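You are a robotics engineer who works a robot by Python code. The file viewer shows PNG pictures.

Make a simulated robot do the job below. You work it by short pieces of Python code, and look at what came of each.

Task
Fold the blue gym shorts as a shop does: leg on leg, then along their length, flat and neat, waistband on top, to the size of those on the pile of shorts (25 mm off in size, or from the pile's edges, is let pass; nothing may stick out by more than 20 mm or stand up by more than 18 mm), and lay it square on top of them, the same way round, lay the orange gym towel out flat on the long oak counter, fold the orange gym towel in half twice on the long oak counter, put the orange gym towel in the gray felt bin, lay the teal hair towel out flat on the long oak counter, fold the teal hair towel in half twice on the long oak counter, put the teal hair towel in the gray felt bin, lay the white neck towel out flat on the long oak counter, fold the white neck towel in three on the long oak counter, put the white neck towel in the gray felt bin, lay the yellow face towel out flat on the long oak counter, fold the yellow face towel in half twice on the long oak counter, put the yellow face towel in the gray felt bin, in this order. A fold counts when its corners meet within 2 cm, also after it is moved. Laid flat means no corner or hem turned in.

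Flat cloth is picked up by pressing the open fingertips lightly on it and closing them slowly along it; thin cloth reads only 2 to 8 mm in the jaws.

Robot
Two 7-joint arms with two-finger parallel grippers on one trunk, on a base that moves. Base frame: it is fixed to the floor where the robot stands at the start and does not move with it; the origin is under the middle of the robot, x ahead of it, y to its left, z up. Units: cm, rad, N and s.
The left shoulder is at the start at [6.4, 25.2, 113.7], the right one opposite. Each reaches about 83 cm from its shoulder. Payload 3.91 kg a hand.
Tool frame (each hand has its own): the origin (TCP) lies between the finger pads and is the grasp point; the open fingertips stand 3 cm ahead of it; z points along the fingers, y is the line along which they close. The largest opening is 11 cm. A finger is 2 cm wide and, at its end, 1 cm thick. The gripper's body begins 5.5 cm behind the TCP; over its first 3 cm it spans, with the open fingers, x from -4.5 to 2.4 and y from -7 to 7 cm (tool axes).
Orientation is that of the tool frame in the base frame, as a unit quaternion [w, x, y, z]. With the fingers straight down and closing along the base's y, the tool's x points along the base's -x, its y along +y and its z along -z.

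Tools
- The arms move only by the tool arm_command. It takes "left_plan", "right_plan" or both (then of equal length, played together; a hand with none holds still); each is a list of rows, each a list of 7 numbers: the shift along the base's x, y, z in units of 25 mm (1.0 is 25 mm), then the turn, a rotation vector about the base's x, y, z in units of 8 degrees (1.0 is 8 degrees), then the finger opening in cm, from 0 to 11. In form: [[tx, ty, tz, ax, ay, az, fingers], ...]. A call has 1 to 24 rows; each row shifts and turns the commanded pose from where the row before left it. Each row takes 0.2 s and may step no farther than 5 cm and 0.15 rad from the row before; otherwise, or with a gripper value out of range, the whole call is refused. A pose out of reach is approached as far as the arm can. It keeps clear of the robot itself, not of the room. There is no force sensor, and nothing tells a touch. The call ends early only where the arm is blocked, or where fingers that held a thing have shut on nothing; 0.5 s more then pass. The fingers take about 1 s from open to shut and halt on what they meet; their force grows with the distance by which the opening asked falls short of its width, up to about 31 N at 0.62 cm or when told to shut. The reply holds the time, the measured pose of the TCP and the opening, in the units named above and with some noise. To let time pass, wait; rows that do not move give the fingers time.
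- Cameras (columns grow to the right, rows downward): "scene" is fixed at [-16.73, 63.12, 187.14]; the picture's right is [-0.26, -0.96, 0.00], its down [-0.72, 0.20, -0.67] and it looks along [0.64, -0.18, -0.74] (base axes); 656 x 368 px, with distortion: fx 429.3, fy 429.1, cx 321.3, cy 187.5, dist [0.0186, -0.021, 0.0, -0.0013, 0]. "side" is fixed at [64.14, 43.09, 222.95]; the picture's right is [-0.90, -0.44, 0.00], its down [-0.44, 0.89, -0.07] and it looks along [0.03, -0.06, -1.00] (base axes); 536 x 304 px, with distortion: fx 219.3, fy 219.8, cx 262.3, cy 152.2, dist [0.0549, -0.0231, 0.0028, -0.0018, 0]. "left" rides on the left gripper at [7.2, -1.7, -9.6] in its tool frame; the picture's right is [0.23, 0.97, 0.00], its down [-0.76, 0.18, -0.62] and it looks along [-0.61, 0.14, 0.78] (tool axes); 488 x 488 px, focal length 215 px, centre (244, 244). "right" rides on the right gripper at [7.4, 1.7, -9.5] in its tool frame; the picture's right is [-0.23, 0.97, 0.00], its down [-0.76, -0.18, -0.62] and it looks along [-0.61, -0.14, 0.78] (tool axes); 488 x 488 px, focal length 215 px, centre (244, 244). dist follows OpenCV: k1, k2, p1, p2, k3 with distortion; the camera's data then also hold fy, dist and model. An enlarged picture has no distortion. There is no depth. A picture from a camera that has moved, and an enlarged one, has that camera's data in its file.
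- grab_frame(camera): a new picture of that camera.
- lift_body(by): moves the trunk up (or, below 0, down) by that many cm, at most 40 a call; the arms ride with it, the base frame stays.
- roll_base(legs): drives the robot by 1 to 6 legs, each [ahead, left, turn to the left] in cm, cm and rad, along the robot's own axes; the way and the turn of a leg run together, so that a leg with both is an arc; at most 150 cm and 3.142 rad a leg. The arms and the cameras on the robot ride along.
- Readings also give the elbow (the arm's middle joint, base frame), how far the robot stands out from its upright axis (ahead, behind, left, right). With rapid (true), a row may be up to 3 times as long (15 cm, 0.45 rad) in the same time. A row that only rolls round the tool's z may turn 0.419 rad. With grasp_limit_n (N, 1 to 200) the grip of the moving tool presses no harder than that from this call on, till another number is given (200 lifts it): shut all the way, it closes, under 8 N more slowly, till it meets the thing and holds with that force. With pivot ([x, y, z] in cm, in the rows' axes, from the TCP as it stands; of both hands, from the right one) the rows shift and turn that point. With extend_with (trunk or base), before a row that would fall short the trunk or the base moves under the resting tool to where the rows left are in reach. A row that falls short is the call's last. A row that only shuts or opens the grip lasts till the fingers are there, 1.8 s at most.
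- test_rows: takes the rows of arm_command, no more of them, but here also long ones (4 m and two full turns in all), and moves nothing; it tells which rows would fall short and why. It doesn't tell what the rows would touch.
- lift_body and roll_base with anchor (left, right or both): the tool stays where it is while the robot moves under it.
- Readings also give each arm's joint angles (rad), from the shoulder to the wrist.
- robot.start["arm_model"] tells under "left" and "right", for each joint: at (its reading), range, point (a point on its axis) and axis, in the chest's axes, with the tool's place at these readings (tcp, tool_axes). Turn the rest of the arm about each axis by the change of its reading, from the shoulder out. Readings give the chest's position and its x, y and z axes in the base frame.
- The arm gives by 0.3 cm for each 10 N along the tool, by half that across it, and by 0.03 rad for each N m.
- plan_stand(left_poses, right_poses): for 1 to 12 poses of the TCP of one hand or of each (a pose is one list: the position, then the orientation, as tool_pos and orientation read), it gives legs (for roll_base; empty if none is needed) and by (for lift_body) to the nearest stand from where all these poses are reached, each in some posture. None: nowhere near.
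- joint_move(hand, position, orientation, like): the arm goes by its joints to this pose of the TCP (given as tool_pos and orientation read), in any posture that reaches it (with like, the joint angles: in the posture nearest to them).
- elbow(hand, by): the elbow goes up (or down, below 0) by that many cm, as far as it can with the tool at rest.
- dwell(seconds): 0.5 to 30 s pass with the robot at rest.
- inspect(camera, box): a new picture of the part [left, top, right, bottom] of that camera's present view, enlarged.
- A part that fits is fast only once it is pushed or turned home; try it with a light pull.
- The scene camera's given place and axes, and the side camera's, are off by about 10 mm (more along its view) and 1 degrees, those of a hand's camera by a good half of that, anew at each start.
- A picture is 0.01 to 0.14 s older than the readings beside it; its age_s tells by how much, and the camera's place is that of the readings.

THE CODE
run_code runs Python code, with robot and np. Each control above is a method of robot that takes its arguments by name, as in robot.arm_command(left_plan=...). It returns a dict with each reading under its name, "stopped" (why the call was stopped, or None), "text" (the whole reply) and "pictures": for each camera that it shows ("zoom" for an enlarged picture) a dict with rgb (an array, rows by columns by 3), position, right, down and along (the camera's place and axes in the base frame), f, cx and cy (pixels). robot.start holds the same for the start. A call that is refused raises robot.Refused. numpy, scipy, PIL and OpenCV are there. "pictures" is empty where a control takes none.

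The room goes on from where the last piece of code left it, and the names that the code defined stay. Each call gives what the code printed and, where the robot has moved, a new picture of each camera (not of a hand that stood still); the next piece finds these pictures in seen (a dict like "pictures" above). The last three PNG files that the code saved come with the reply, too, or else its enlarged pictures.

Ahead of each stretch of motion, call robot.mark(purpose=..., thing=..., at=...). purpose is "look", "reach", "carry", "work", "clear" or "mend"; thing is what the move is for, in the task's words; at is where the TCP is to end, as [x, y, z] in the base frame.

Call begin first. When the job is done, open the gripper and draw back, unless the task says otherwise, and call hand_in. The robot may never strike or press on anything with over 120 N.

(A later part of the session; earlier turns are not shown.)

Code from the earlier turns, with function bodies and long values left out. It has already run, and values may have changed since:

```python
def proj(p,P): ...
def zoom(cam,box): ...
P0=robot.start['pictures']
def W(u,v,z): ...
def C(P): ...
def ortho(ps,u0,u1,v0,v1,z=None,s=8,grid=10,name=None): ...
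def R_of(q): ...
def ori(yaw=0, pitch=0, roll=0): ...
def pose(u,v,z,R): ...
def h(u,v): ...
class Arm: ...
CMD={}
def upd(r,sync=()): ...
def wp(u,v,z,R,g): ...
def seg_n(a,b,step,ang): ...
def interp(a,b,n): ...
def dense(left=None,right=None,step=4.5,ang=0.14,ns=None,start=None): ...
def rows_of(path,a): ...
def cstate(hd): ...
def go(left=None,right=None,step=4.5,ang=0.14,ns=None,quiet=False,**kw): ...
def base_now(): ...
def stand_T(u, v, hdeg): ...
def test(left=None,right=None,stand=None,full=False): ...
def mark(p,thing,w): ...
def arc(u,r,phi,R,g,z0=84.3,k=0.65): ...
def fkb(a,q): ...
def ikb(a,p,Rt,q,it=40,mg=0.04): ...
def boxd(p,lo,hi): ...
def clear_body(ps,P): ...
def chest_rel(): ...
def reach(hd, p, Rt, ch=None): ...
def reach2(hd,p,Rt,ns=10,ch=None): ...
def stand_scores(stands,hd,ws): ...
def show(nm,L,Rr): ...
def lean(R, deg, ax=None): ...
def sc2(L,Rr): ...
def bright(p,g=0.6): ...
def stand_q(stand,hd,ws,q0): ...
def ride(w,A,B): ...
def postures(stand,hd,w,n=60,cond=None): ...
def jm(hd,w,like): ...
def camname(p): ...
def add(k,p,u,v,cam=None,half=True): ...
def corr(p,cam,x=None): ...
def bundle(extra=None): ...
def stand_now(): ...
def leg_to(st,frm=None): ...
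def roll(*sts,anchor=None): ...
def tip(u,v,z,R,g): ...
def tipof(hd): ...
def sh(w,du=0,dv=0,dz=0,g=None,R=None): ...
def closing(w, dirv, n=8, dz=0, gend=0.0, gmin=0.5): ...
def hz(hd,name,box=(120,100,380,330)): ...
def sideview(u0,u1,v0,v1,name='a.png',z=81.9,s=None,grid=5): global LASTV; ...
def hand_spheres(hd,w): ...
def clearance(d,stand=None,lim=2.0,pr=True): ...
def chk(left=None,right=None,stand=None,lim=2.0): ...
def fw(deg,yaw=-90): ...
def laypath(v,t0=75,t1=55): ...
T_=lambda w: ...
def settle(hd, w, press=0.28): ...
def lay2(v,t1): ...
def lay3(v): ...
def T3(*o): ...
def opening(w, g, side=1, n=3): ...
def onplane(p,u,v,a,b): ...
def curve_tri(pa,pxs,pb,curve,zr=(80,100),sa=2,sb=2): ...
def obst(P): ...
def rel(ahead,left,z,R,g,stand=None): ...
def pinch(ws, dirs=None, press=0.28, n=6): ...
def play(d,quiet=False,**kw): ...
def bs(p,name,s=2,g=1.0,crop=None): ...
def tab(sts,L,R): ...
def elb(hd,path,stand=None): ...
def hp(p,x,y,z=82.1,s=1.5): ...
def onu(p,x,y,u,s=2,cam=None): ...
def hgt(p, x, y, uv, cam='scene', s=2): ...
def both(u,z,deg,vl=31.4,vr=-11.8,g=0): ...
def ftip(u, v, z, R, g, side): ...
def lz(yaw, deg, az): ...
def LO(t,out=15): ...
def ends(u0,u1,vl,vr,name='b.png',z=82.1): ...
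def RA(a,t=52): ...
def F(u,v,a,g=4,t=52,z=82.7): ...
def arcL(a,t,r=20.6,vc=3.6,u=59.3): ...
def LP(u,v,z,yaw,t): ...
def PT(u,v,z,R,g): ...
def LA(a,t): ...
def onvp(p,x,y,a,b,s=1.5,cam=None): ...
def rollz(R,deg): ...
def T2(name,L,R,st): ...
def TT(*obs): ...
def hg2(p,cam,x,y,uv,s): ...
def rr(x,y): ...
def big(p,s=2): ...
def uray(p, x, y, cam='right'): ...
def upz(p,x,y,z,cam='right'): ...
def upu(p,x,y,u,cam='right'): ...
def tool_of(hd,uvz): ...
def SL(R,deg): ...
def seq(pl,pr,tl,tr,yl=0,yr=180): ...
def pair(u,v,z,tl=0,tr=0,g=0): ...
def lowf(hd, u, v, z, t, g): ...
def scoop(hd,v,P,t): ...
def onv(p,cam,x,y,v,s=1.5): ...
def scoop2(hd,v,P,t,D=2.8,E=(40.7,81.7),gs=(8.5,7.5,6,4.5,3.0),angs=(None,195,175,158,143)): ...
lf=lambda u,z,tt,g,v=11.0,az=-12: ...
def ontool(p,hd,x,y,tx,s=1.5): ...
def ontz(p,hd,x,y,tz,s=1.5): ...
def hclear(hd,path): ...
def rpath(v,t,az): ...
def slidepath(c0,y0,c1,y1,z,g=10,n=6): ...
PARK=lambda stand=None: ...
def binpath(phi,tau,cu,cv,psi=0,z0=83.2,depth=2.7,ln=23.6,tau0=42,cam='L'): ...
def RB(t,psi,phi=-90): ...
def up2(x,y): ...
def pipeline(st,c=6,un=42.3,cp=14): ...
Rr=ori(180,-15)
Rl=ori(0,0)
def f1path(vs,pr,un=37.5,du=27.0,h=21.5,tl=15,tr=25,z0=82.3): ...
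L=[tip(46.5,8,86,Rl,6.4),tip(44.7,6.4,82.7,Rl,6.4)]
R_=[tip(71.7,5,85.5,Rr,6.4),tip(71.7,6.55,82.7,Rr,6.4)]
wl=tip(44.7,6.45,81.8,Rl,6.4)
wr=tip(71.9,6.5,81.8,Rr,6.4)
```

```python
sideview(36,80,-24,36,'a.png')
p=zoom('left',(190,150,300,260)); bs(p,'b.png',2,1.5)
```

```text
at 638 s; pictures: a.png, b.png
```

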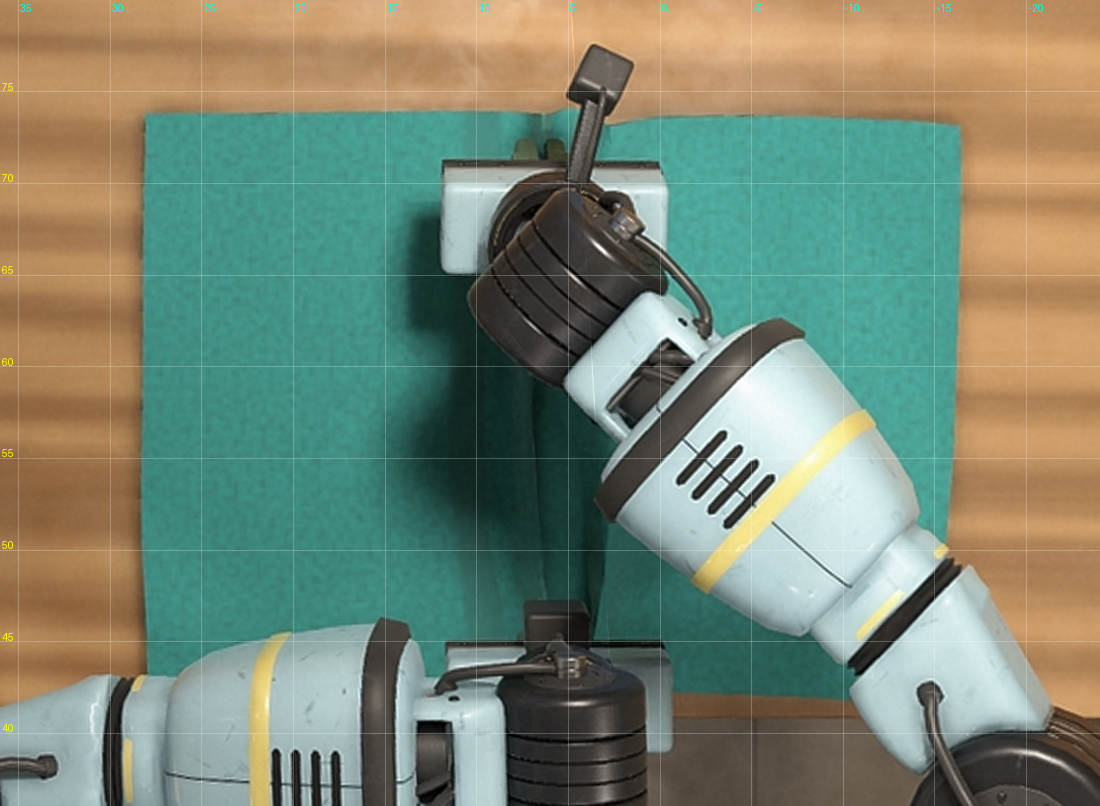

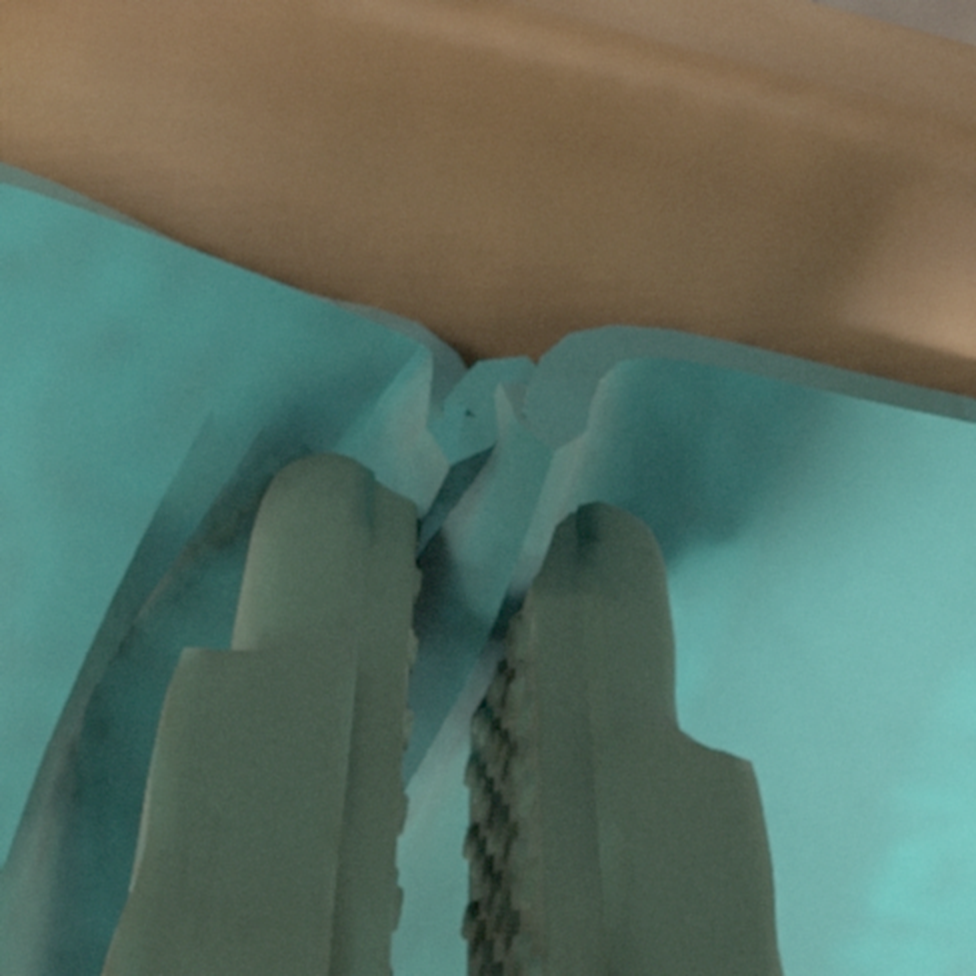

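```python
p=zoom('right',(170,110,340,280)); bs(p,'b.png',2,1.0)
sideview(62,80,-8,16,'a.png',grid=2)
```

```text
at 638 s; pictures: b.png, a.png
```

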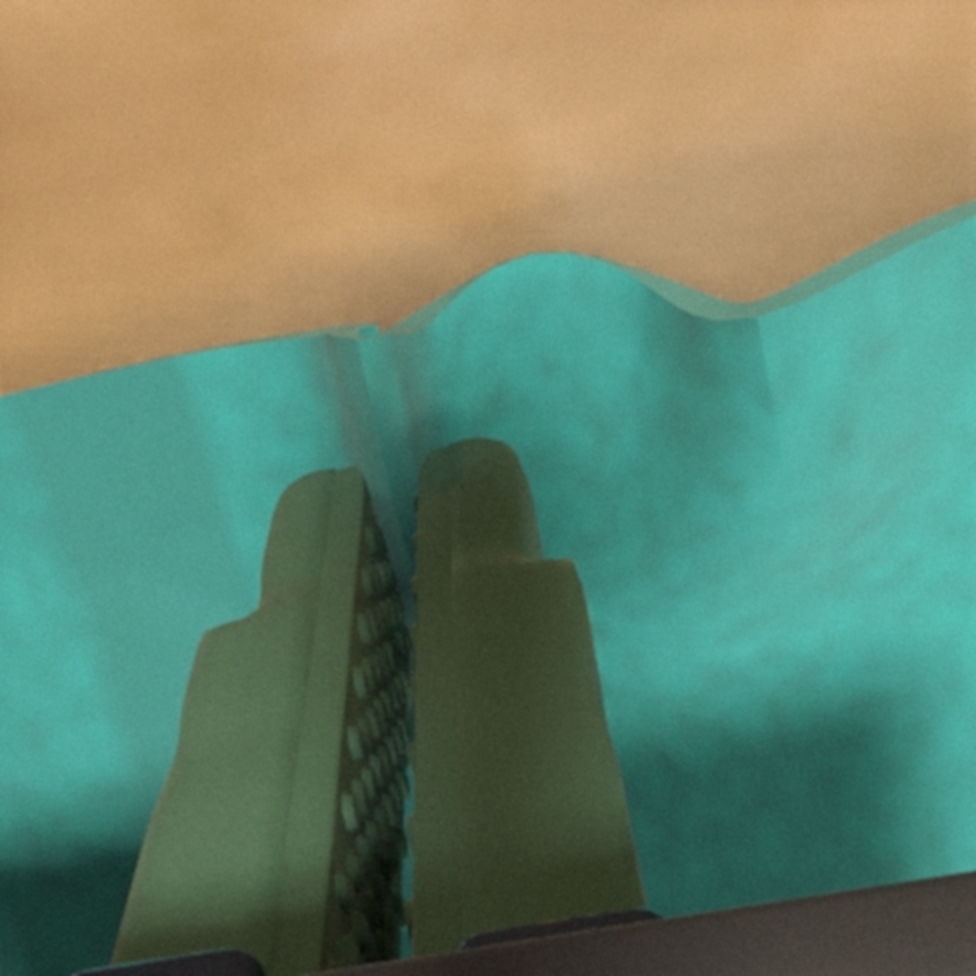

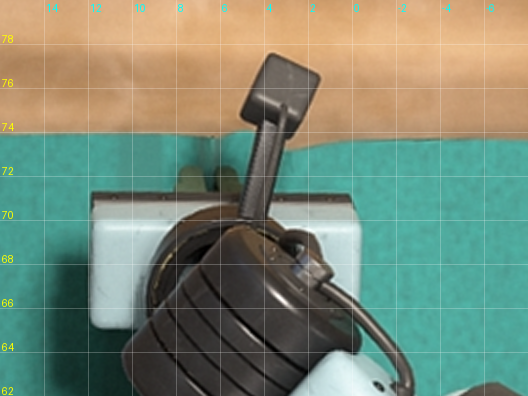

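```python
R4=SL(Rr,4)
a=ftip(71.75,6.85,82.62,R4,0.0,-1); a[0]=a[0]+W(0,-0.2,0)
b=ftip(71.75,6.85,82.68,R4,2.3,-1)
c=ftip(71.8,6.85,82.0,R4,2.3,-1)
print(C(a[0]),C(b[0]),C(c[0]),C(CMD['right'][0]))
mark('mend','teal hair towel',c)
go(None,[a,b,c],ns=[1,3,2])
print(tipof('right'))
pr_=hz('right','c.png',(150,100,350,300))
```

```text
[70.97354286  6.44786126 85.51071864] [70.97354286  5.5006626  85.49049869] [71.02354286  5.5006626  84.81049869] [71.12354286  6.5        84.86      ]
t 639.4 right uvz [70.78  5.54 85.19] g 2.32 err [-0.25  0.04  0.38] elbow [ 43. -15. 111.]
[71.55  5.73 82.08]
at 639 s; pictures: scene, right, side, c.png
```

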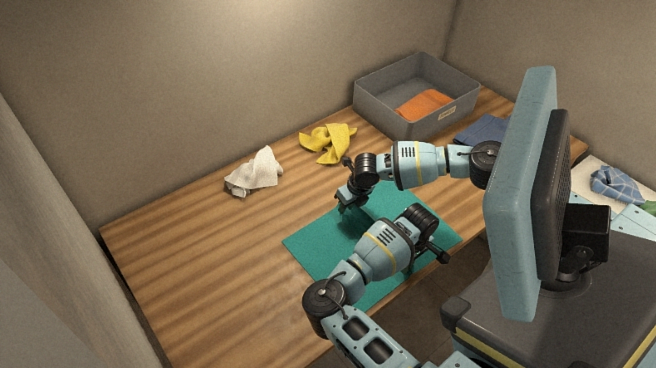

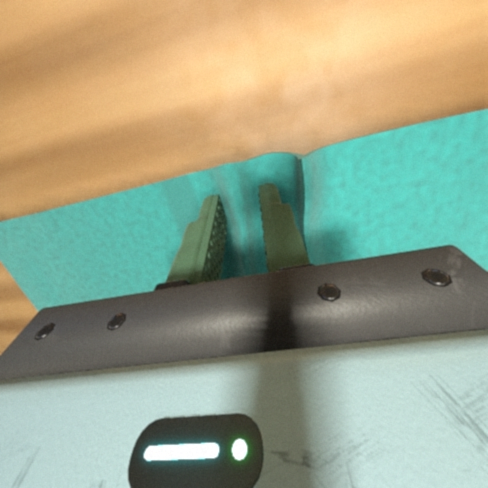

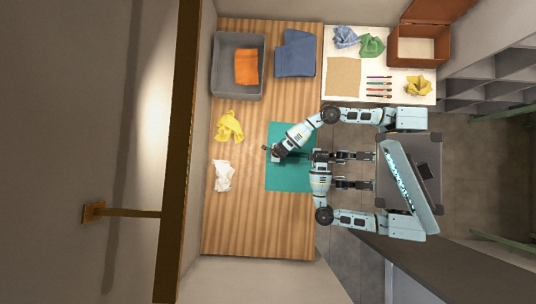

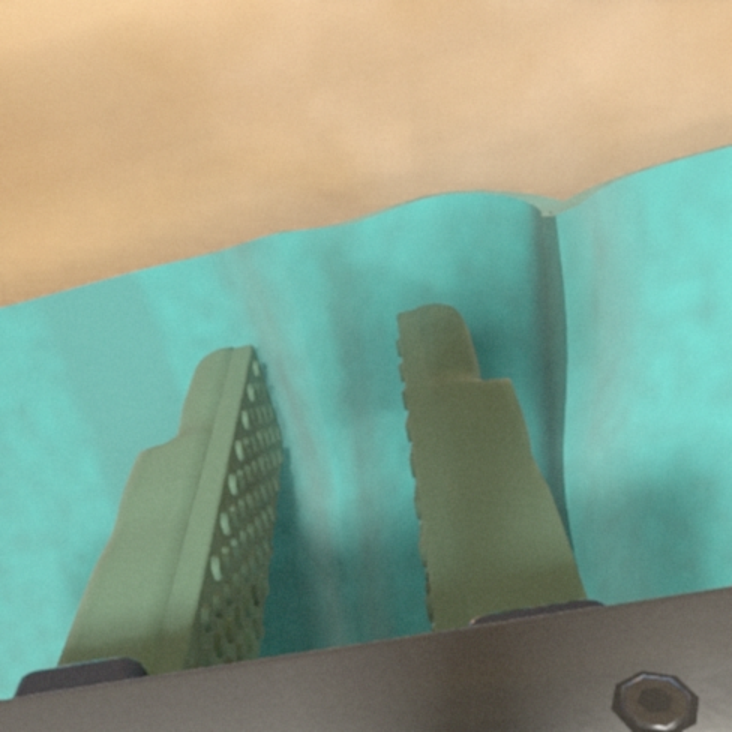

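```python
sideview(52,80,-20,32,'a.png',grid=2)
q=proj(P0['scene'],W(71,4,83)); x,y=q
bs(zoom('scene',(int(x-40),int(y-25),int(x+40),int(y+25))),'b.png',1.5)
```

```text
at 639 s; pictures: a.png, b.png
```

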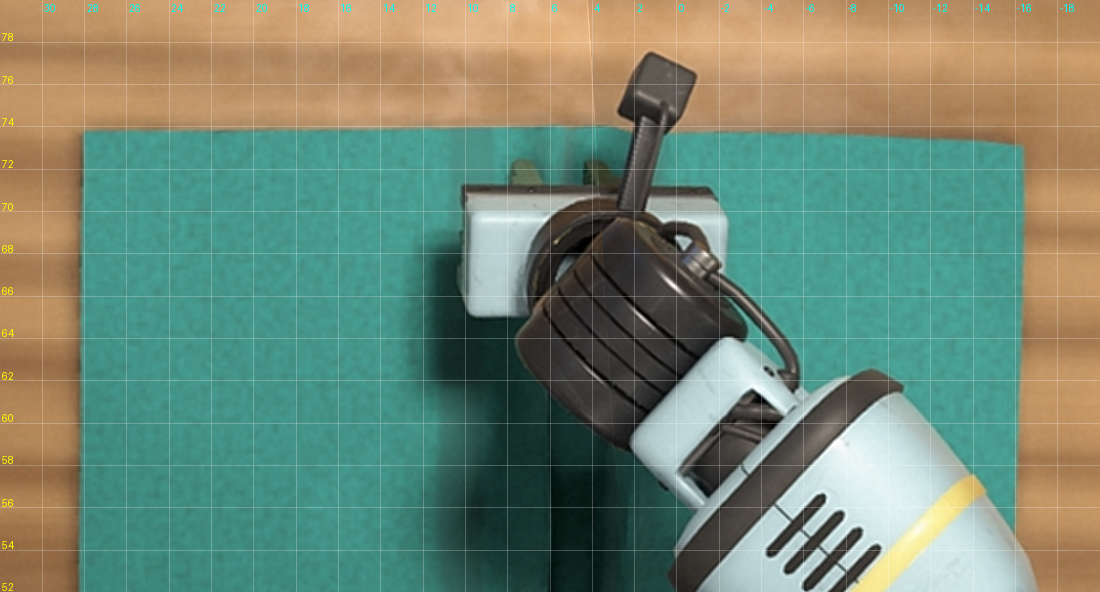

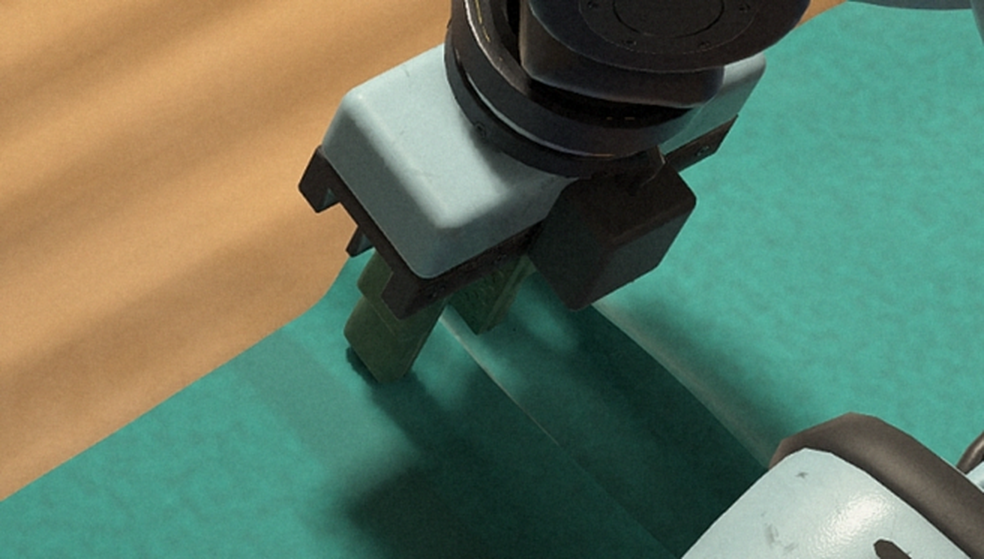

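```python
R1=SL(Rr,1.3)
P=[ftip(71.8,6.9,85.2,R4,2.6,-1),ftip(71.8,7.0,85.3,R1,7.0,-1),ftip(71.8,7.0,82.8,R1,7.0,-1),ftip(71.8,7.0,81.95,R1,7.0,-1)]
mark('mend','teal hair towel',P[-1])
go(None,P,ns=[2,4,2,2])
print(tipof('right'))
pr_=hz('right','b.png',(130,80,390,340))
go(None,[ftip(71.8,7.0,81.97,R1,11,-1)],ns=[7])
print(tipof('right'))
pr_=hz('right','c.png',(130,40,450,360))
sideview(36,80,-26,32,'a.png',grid=2)
```

```text
t 641.7 right uvz [70.79  3.51 85.18] g 6.98 err [-0.23  0.08  0.41] elbow [ 43. -16. 112.]
[71.59  3.57 82.06]
t 643.5 right uvz [70.77  1.7  85.22] g 10.94 err [-0.26  0.26  0.48] elbow [ 43. -18. 112.]
[71.56  1.75 82.1 ]
at 644 s; pictures: scene, right, side, b.png, c.png, a.png
```

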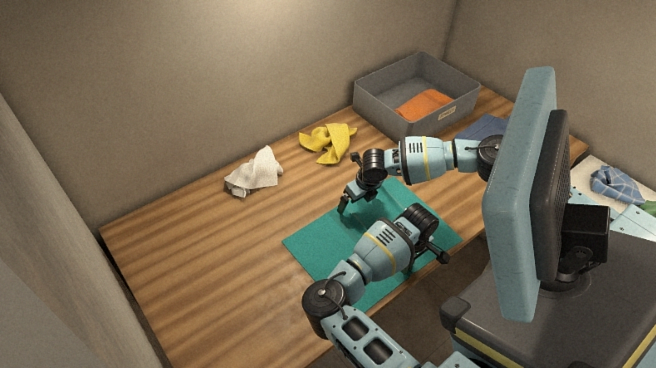

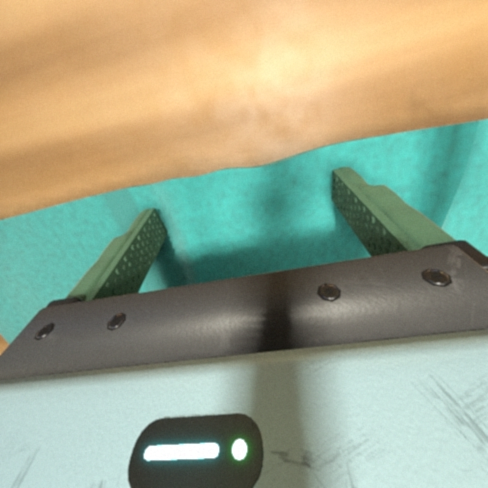

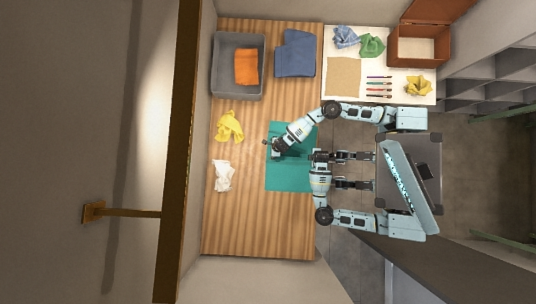

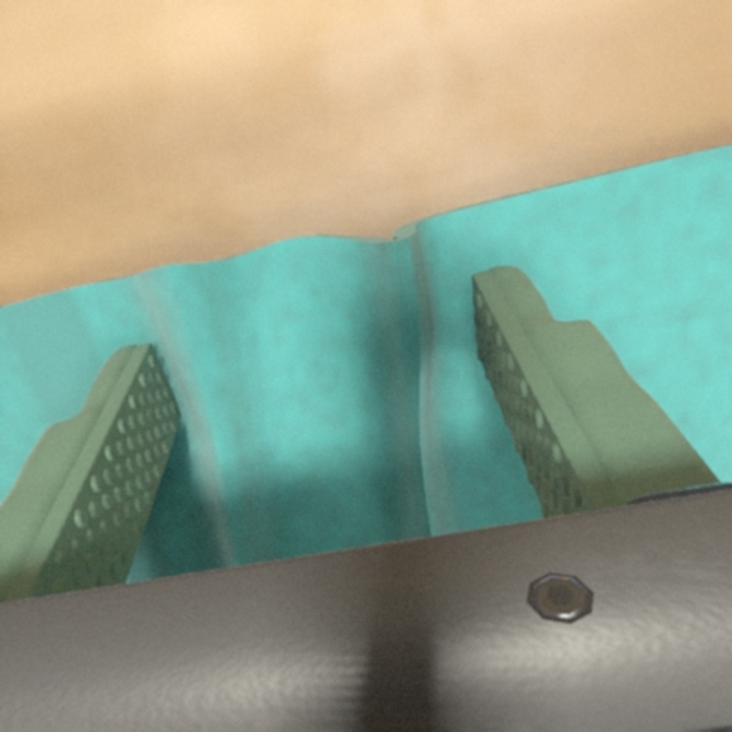

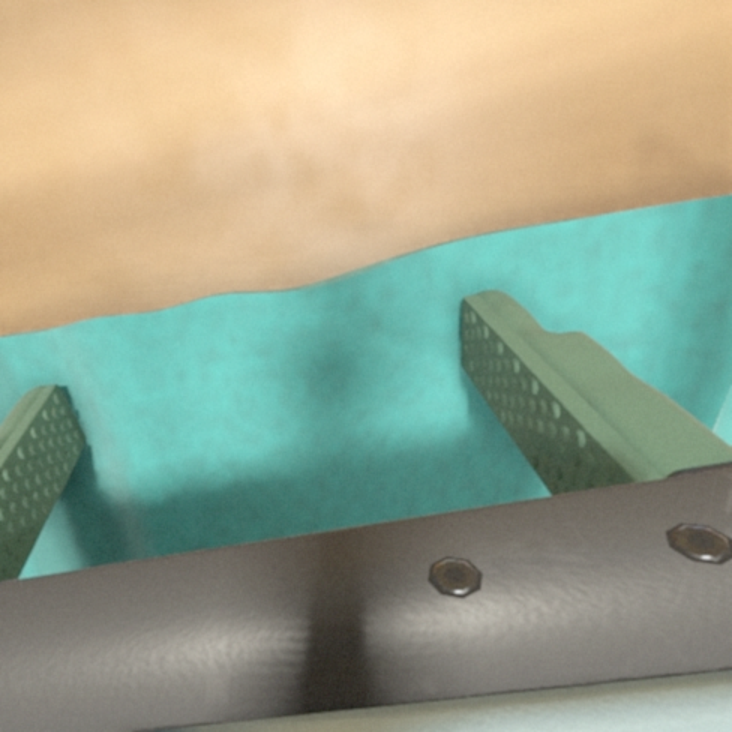

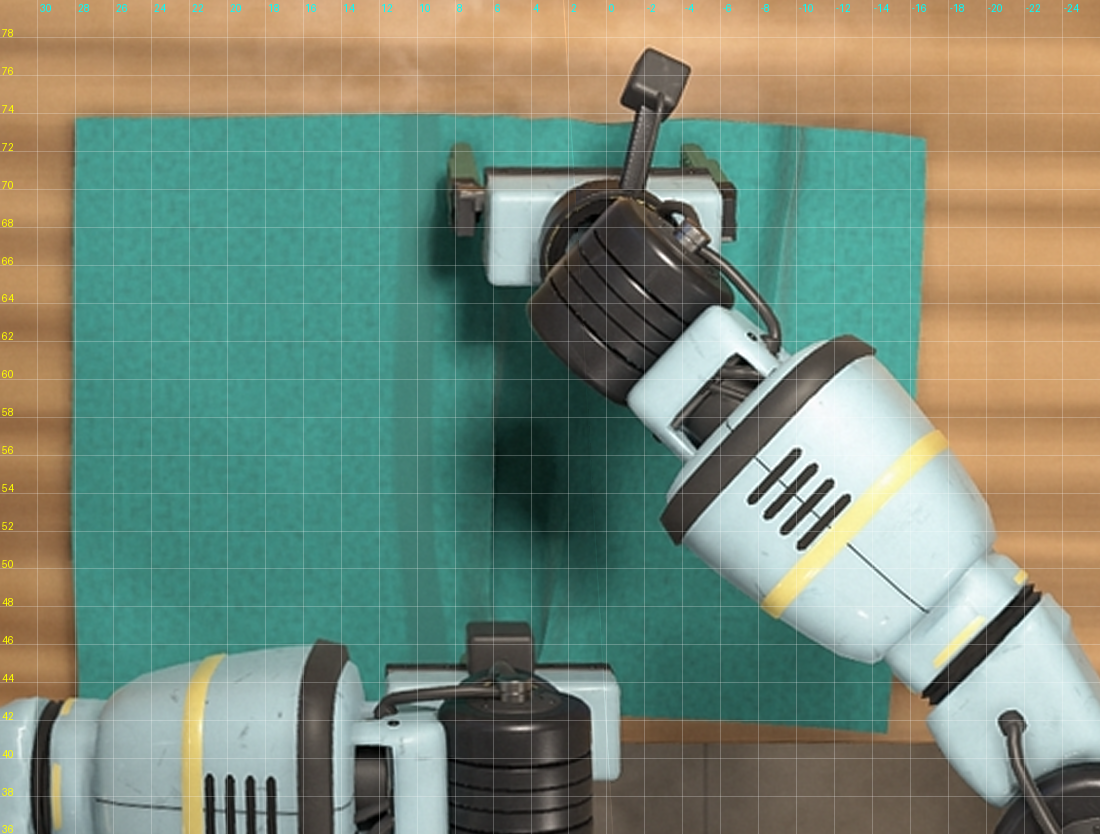

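```python
R2=SL(Rr,2.0)
P=[ftip(71.8,7.1,83.6,R1,11,-1),ftip(71.8,7.0,83.6,R2,5.8,-1),ftip(71.8,7.0,81.95,R2,5.8,-1)]
go(None,P,ns=[1,4,2])
print(tipof('right'))
pr_=hz('right','b.png',(130,80,390,340))
P=[ftip(71.8,7.0,81.95,R2,g,-1) for g in (5,4.2,3.4,2.6,1.8,1.0,0.5)]; P.append([P[-1][0],R2,0.0])
go(None,P,ns=[1]*8)
print(tipof('right'))
pr_=hz('right','c.png',(150,100,350,300))
sideview(36,80,-26,32,'a.png',grid=2)
```

```text
t 645.2 right uvz [70.8   4.06 85.22] g 5.80 err [-0.23  0.06  0.48] elbow [ 43. -16. 112.]
[71.58  4.15 82.1 ]
t 651.8 right uvz [70.84  6.57 85.19] g 0.73 err [-0.18 -0.08  0.35] elbow [ 43. -13. 111.]
[71.63  6.67 82.07]
at 652 s; pictures: scene, right, side, b.png, c.png, a.png
```

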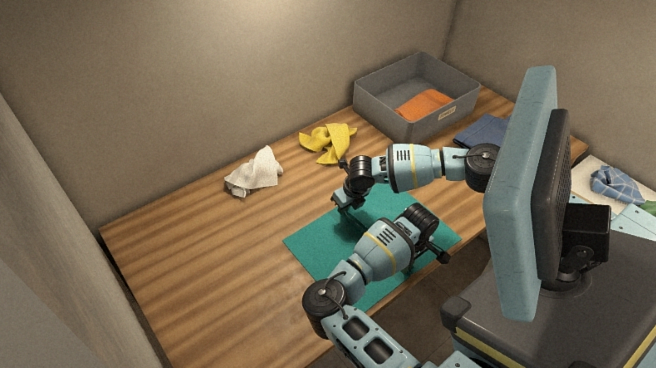

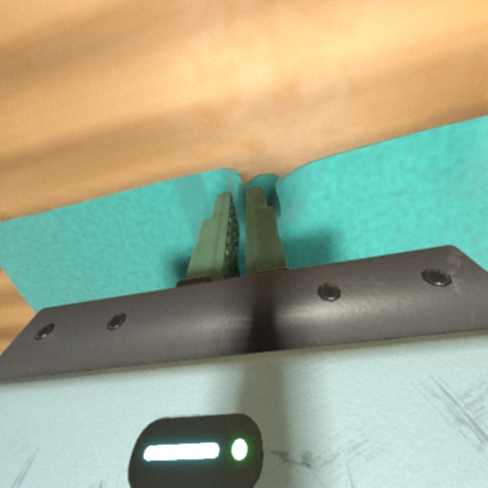

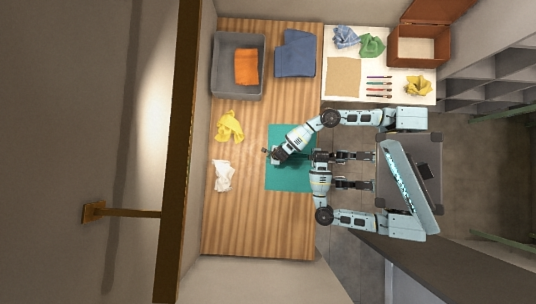

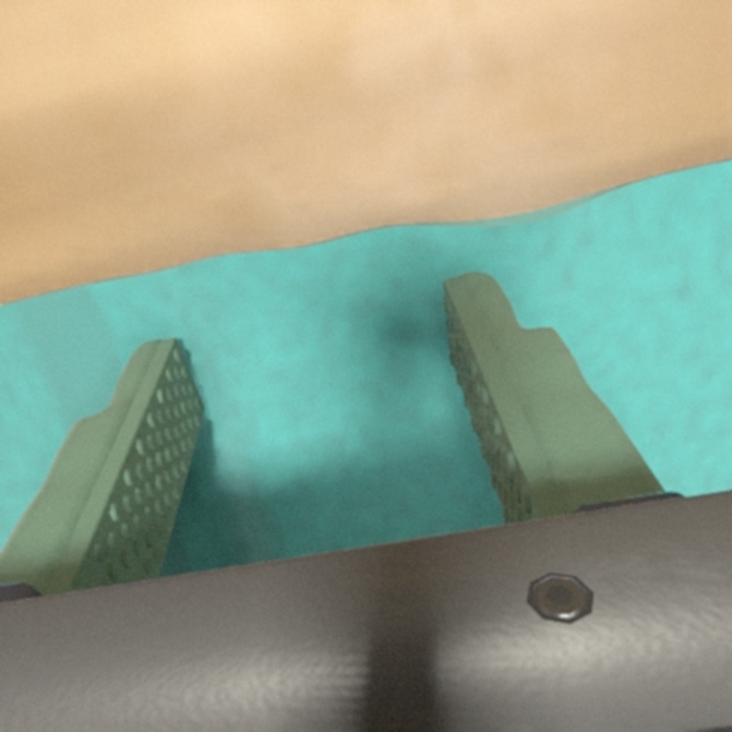

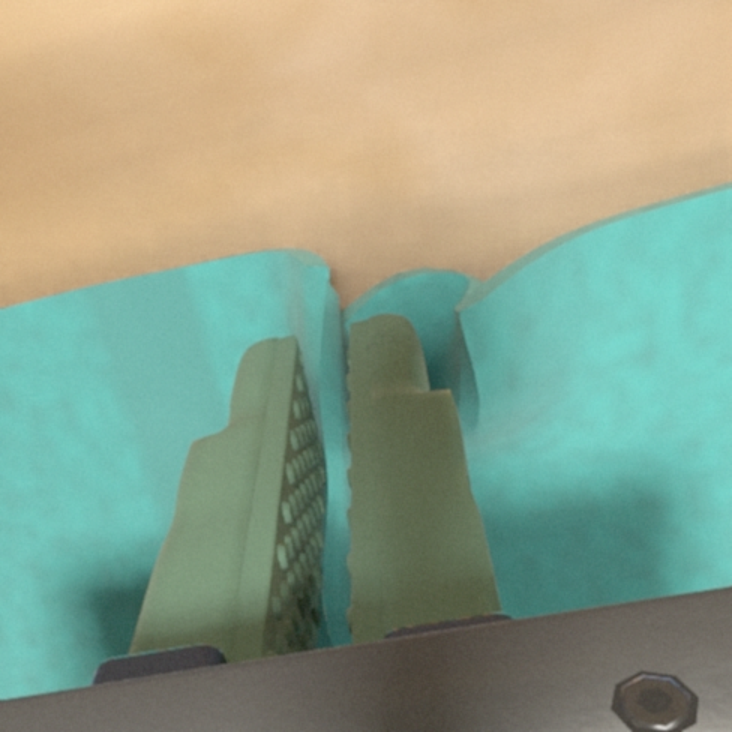

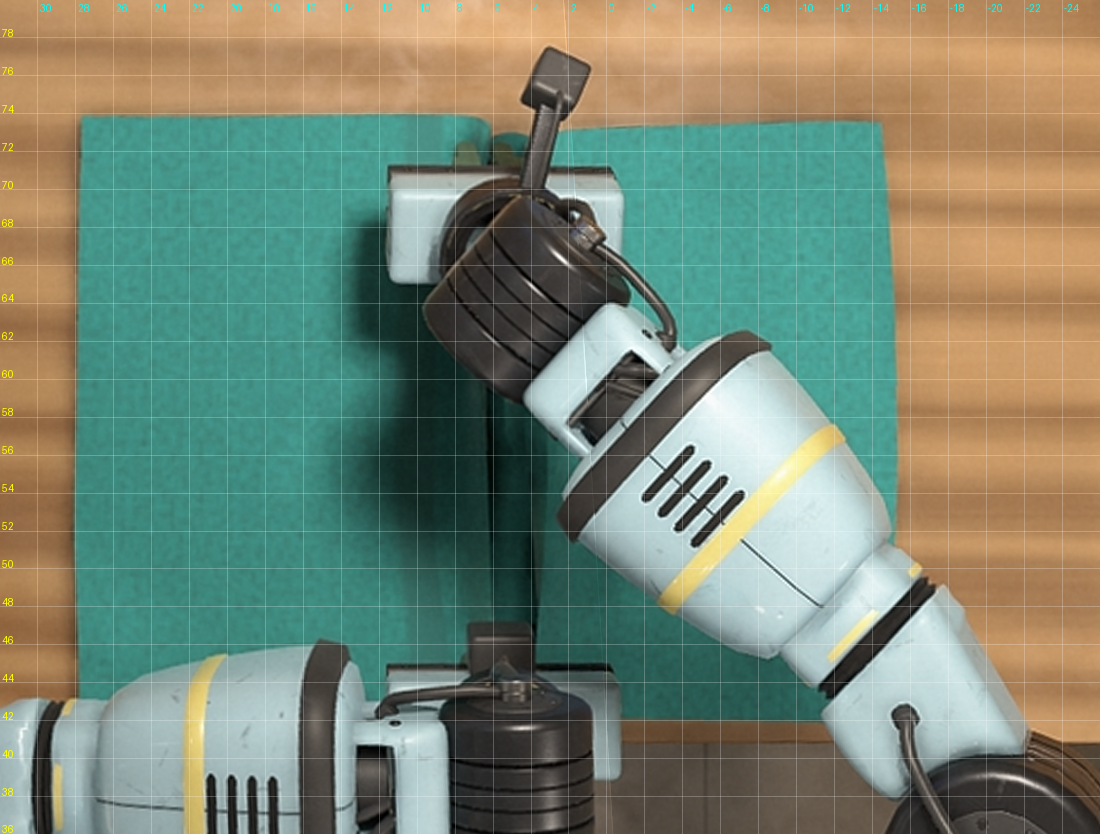

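```python
st0=stand_now(); st1=(-2,17,0)
Lp,Rp=f1path(27,-25,du=27.1)
Tb=lambda w: ride(w,st1,st0)
l0,r0=Tb(Lp[0]),Tb(Rp[0]); print(C(l0[0]),C(r0[0]))
L=[PT(44.7,6.6,88,Rl,0),PT(44.2,10,98,Rl,0),PT(43.2,17,105,Rl,0),l0]
R_=[PT(71.8,6.7,88.2,ori(180,-16),0),PT(71.3,10.1,98.2,ori(180,-19),0),PT(70.3,17.1,105.2,ori(180,-23),0),r0]
if chk(L,R_):
    mark('work','teal hair towel',l0); go(L,R_,step=[2,2.5,2.2,1.3])
    roll(st1)
    r=robot.dwell(seconds=1.0); upd(r)
    q=proj(P0['scene'],W(51,27,95)); x,y=q
    bs(zoom('scene',(int(x-90),int(y-70),int(x+90),int(y+70))),'b.png',1.5)
    sideview(26,76,5,50,'a.png',z=90)
```

```text
[ 42.53887971  21.71979852 108.6       ] [ 68.37257758  21.47841488 108.52761681]
t 656.2 left uvz [ 42.52  21.68 108.75] g 0.67 err [-0.02 -0.04  0.15] elbow [ 39.  52. 121.]
t 656.2 right uvz [ 68.16  21.62 108.45] g 0.72 err [-0.21  0.14 -0.08] elbow [ 41.  -6. 123.]
t 658.0 None stand (np.float64(-1.61), np.float64(17.67), np.float64(-0.34)) chest [  3.   17.2 114.2]
left uvz [ 37.41  26.87 108.7 ] g 0.67 err [0. 0. 0.] elbow [ 34.  57. 121.]
right uvz [ 63.09  26.69 108.4 ] g 0.72 err [0. 0. 0.] elbow [ 36.  -0. 123.]
at 660 s; pictures: scene, right, left, side, b.png, a.png
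```

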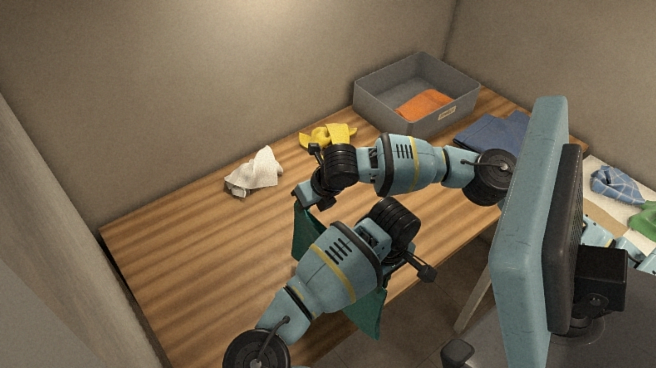

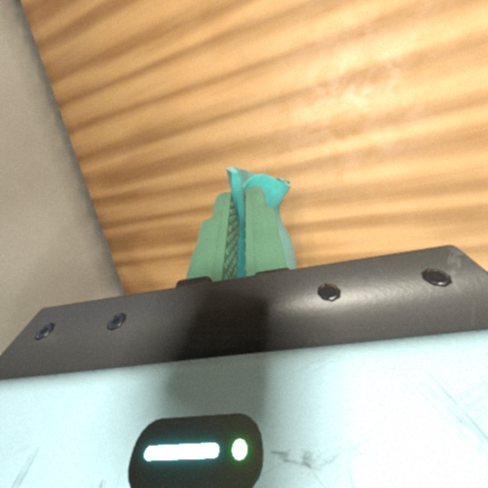

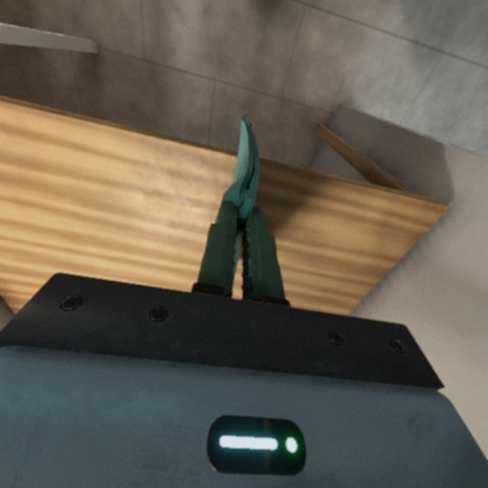

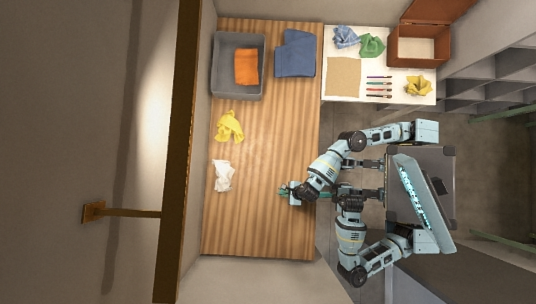

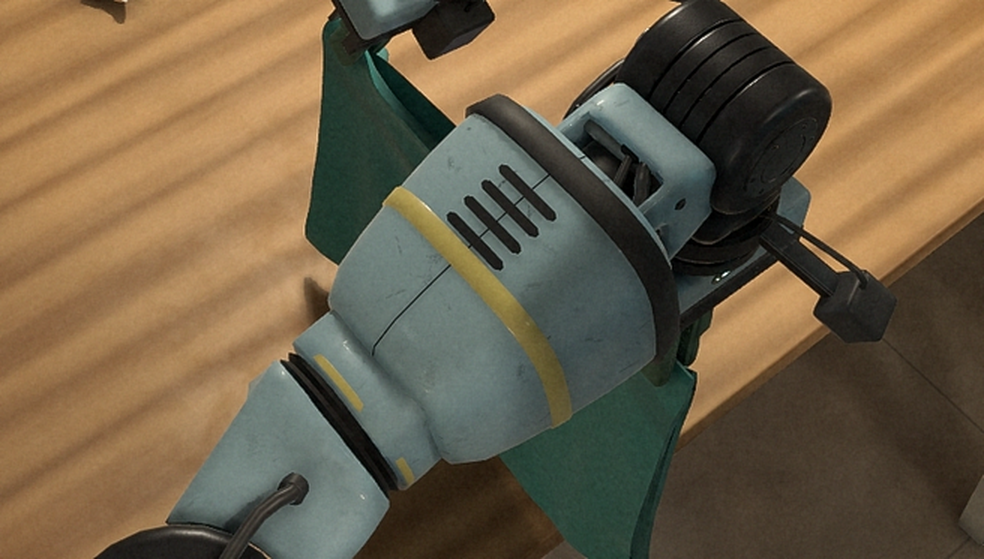

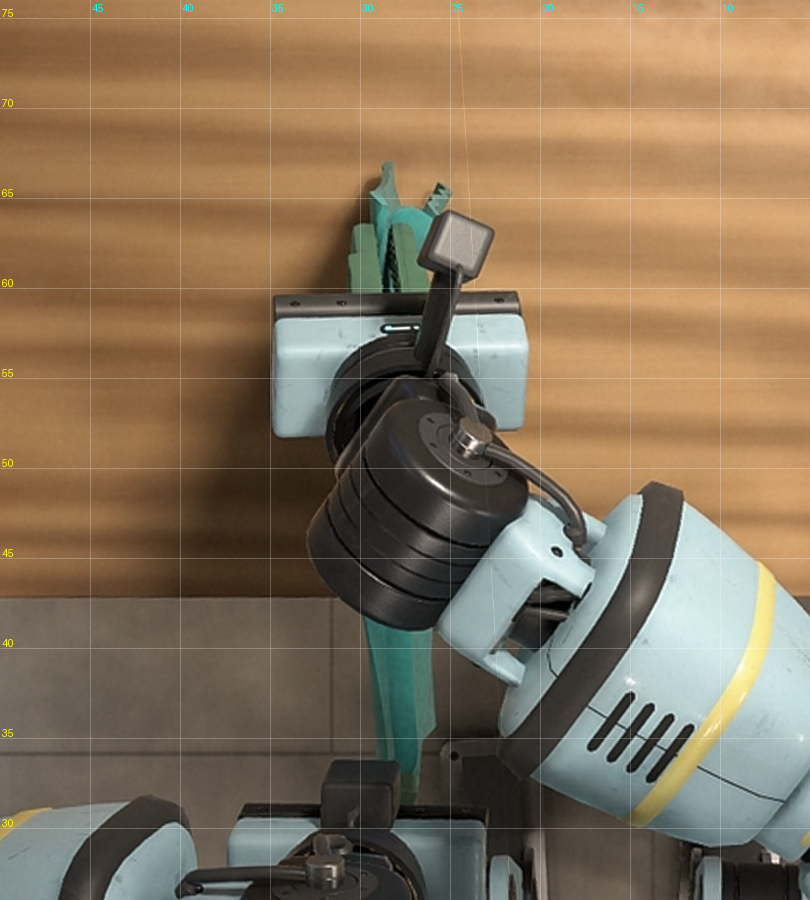

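```python
q=proj(P0['scene'],W(35.5,27,84.5)); x,y=q
p1=zoom('scene',(int(x-30),int(y-45),int(x+40),int(y+20))); bs(p1,'b.png',1.3,1.4)
p2=zoom('left',(190,100,300,230)); bs(p2,'c.png',1.6,1.4)
q=proj(P0['scene'],W(66,27,95)); x,y=q
p3=zoom('scene',(int(x-30),int(y-40),int(x+40),int(y+35))); bs(p3,'a.png',1.3,1.5)
```

```text
at 662 s; pictures: b.png, c.png, a.png
```

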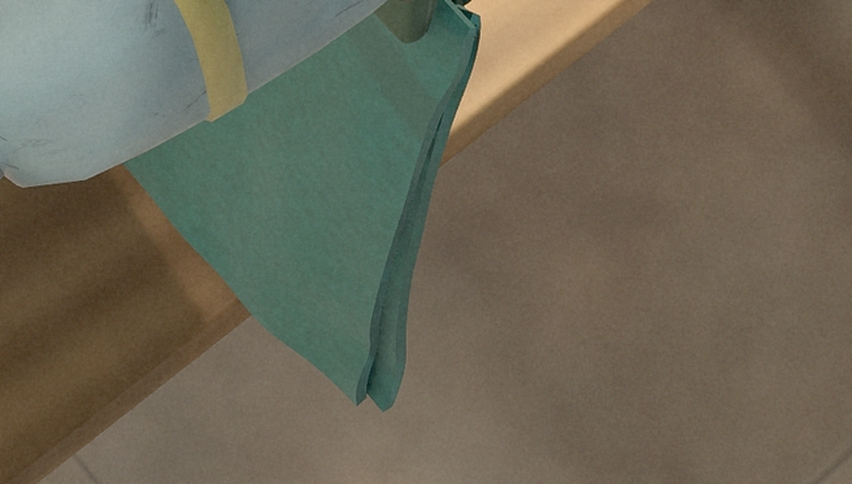

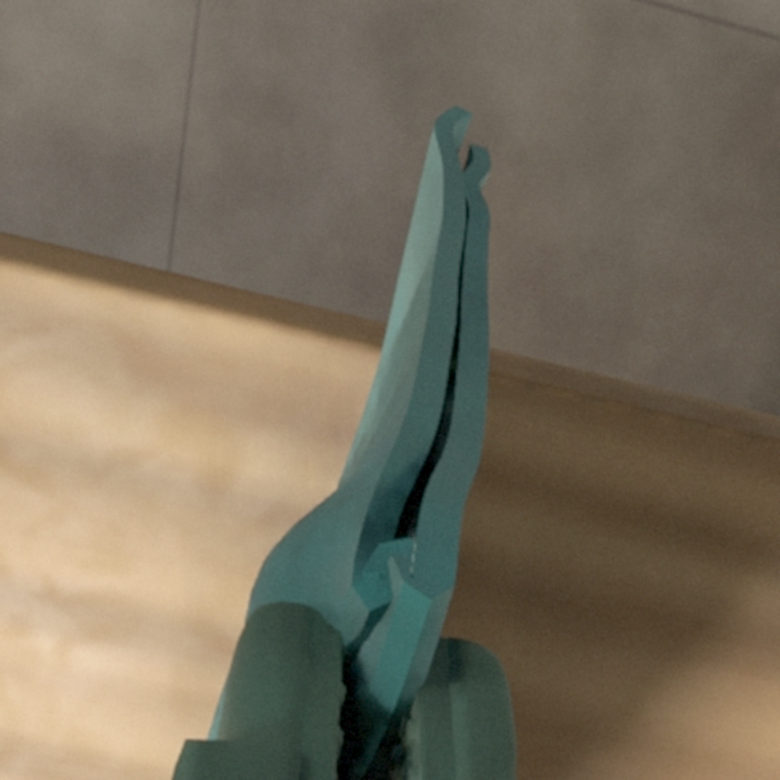

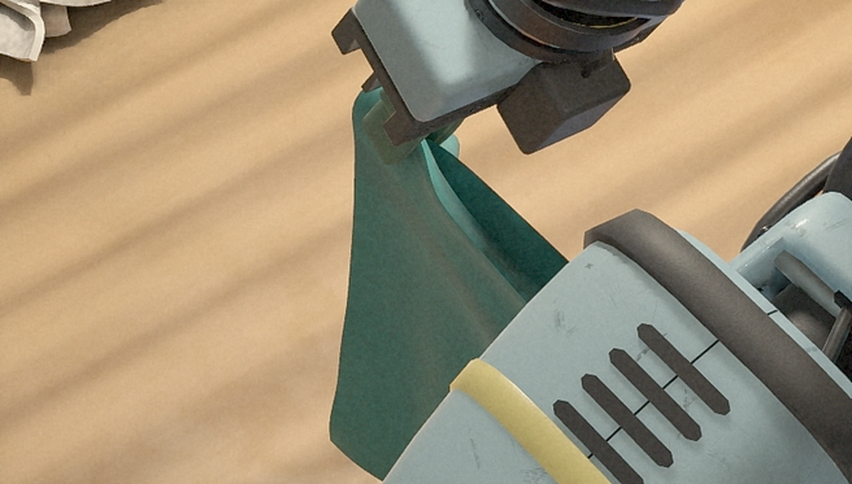

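```python
print(p1['rgb'].shape,p2['rgb'].shape,p3['rgb'].shape)
print('near A',TT((p1,'scene',360,404,1.3),(p2,'left',478,150,1.6)))
print('near B',TT((p1,'scene',384,410,1.3),(p2,'left',455,108,1.6)))
print('far A',onv(p3,'scene',331,440,27.3,1.3), 'hem pt',onv(p3,'scene',384,482,27.3,1.3),onv(p1,'scene',130,165,27.3,1.3),onv(p1,'scene',250,313,27.3,1.3))
print(tipof('left'),tipof('right'))
```

```text
(373, 656, 3) (488, 488, 3) (373, 656, 3)
near A (array([34.9, 28.4, 84.5]), 0.27)
near B (array([34.3, 27.7, 83.9]), 0.19)
far A [70.4 27.3 77.4] hem pt [66.1 27.3 79.1] [47.2 27.3 79.6] [40.7 27.3 79. ]
[ 37.37  26.92 105.71] [ 64.33  27.19 105.38]
at 662 s; pictures: none, as the robot has not moved
```

```python
for z in (83.5,84.3):
    print(z,hp(corr(p3,'scene'),331,440,z,1.3),hp(corr(p3,'scene'),384,482,z,1.3),hp(corr(p1,'scene'),130,165,z,1.3),hp(corr(p1,'scene'),250,313,z,1.3),hp(corr(p1,'scene'),360,404,z,1.3))
Lp,Rp=f1path(27.6,-25,un=37.8,du=27.1,h=21.3)
print(chk(Lp[1:],Rp[1:]))
for a,b in zip(Lp,Rp): print(C(a[0]+3*a[1][:,2]).round(1),C(b[0]+3*b[1][:,2]).round(1))
```

```text
83.5 [66.96725205 29.37123044] [63.83565768 28.79987123] [45.81748182 28.63554207] [39.33829229 28.85408418] [34.83211961 28.052148  ]
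84.3 [66.51968477 29.64193693] [63.41251749 29.07503444] [45.53488718 28.91198709] [39.10623669 29.12882453] [34.6352131  28.33314362]
True
[ 37.8  27.6 105.4] [ 64.9  27.7 105.6]
[ 37.8  25.9 103.2] [ 64.9  26.  103.4]
[37.8 16.1 93. ] [64.9 16.2 93.2]
[37.8  8.6 85.3] [64.9  8.7 85.6]
[37.8  5.6 82.9] [64.9  5.7 83.1]
at 662 s; pictures: scene, side
```

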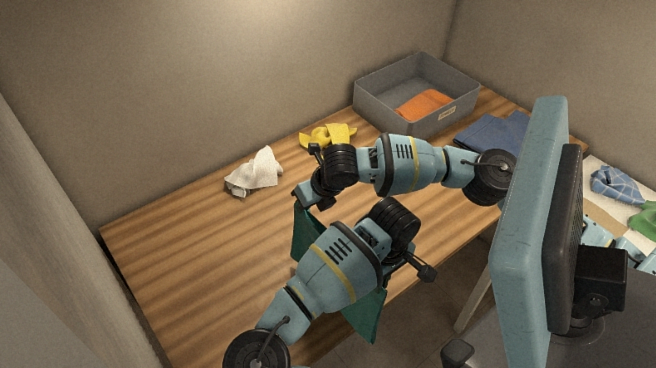

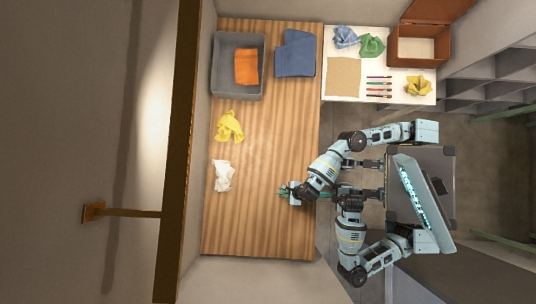

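```python
Lp,Rp=f1path(27.6,-25,un=38.0,du=27.15,h=21.3)
mark('work','teal hair towel',Lp[-1]); go(Lp[1:],Rp[1:],step=[1.0,2.0,2.0,1.2])
sideview(30,76,-10,36,'a.png')
pl=hz('left','b.png',(60,40,430,410)); pr_=hz('right','c.png',(60,40,430,410))
```

```text
t 666.8 left uvz [37.95  4.87 85.83] g 0.66 err [-0.05  0.05  0.03] elbow [ 36.  30. 110.]
t 666.8 right uvz [63.75  4.55 85.63] g 0.71 err [-0.13 -0.    0.02] elbow [ 34. -23. 111.]
at 667 s; pictures: scene, right, left, side, a.png, b.png, c.png
```

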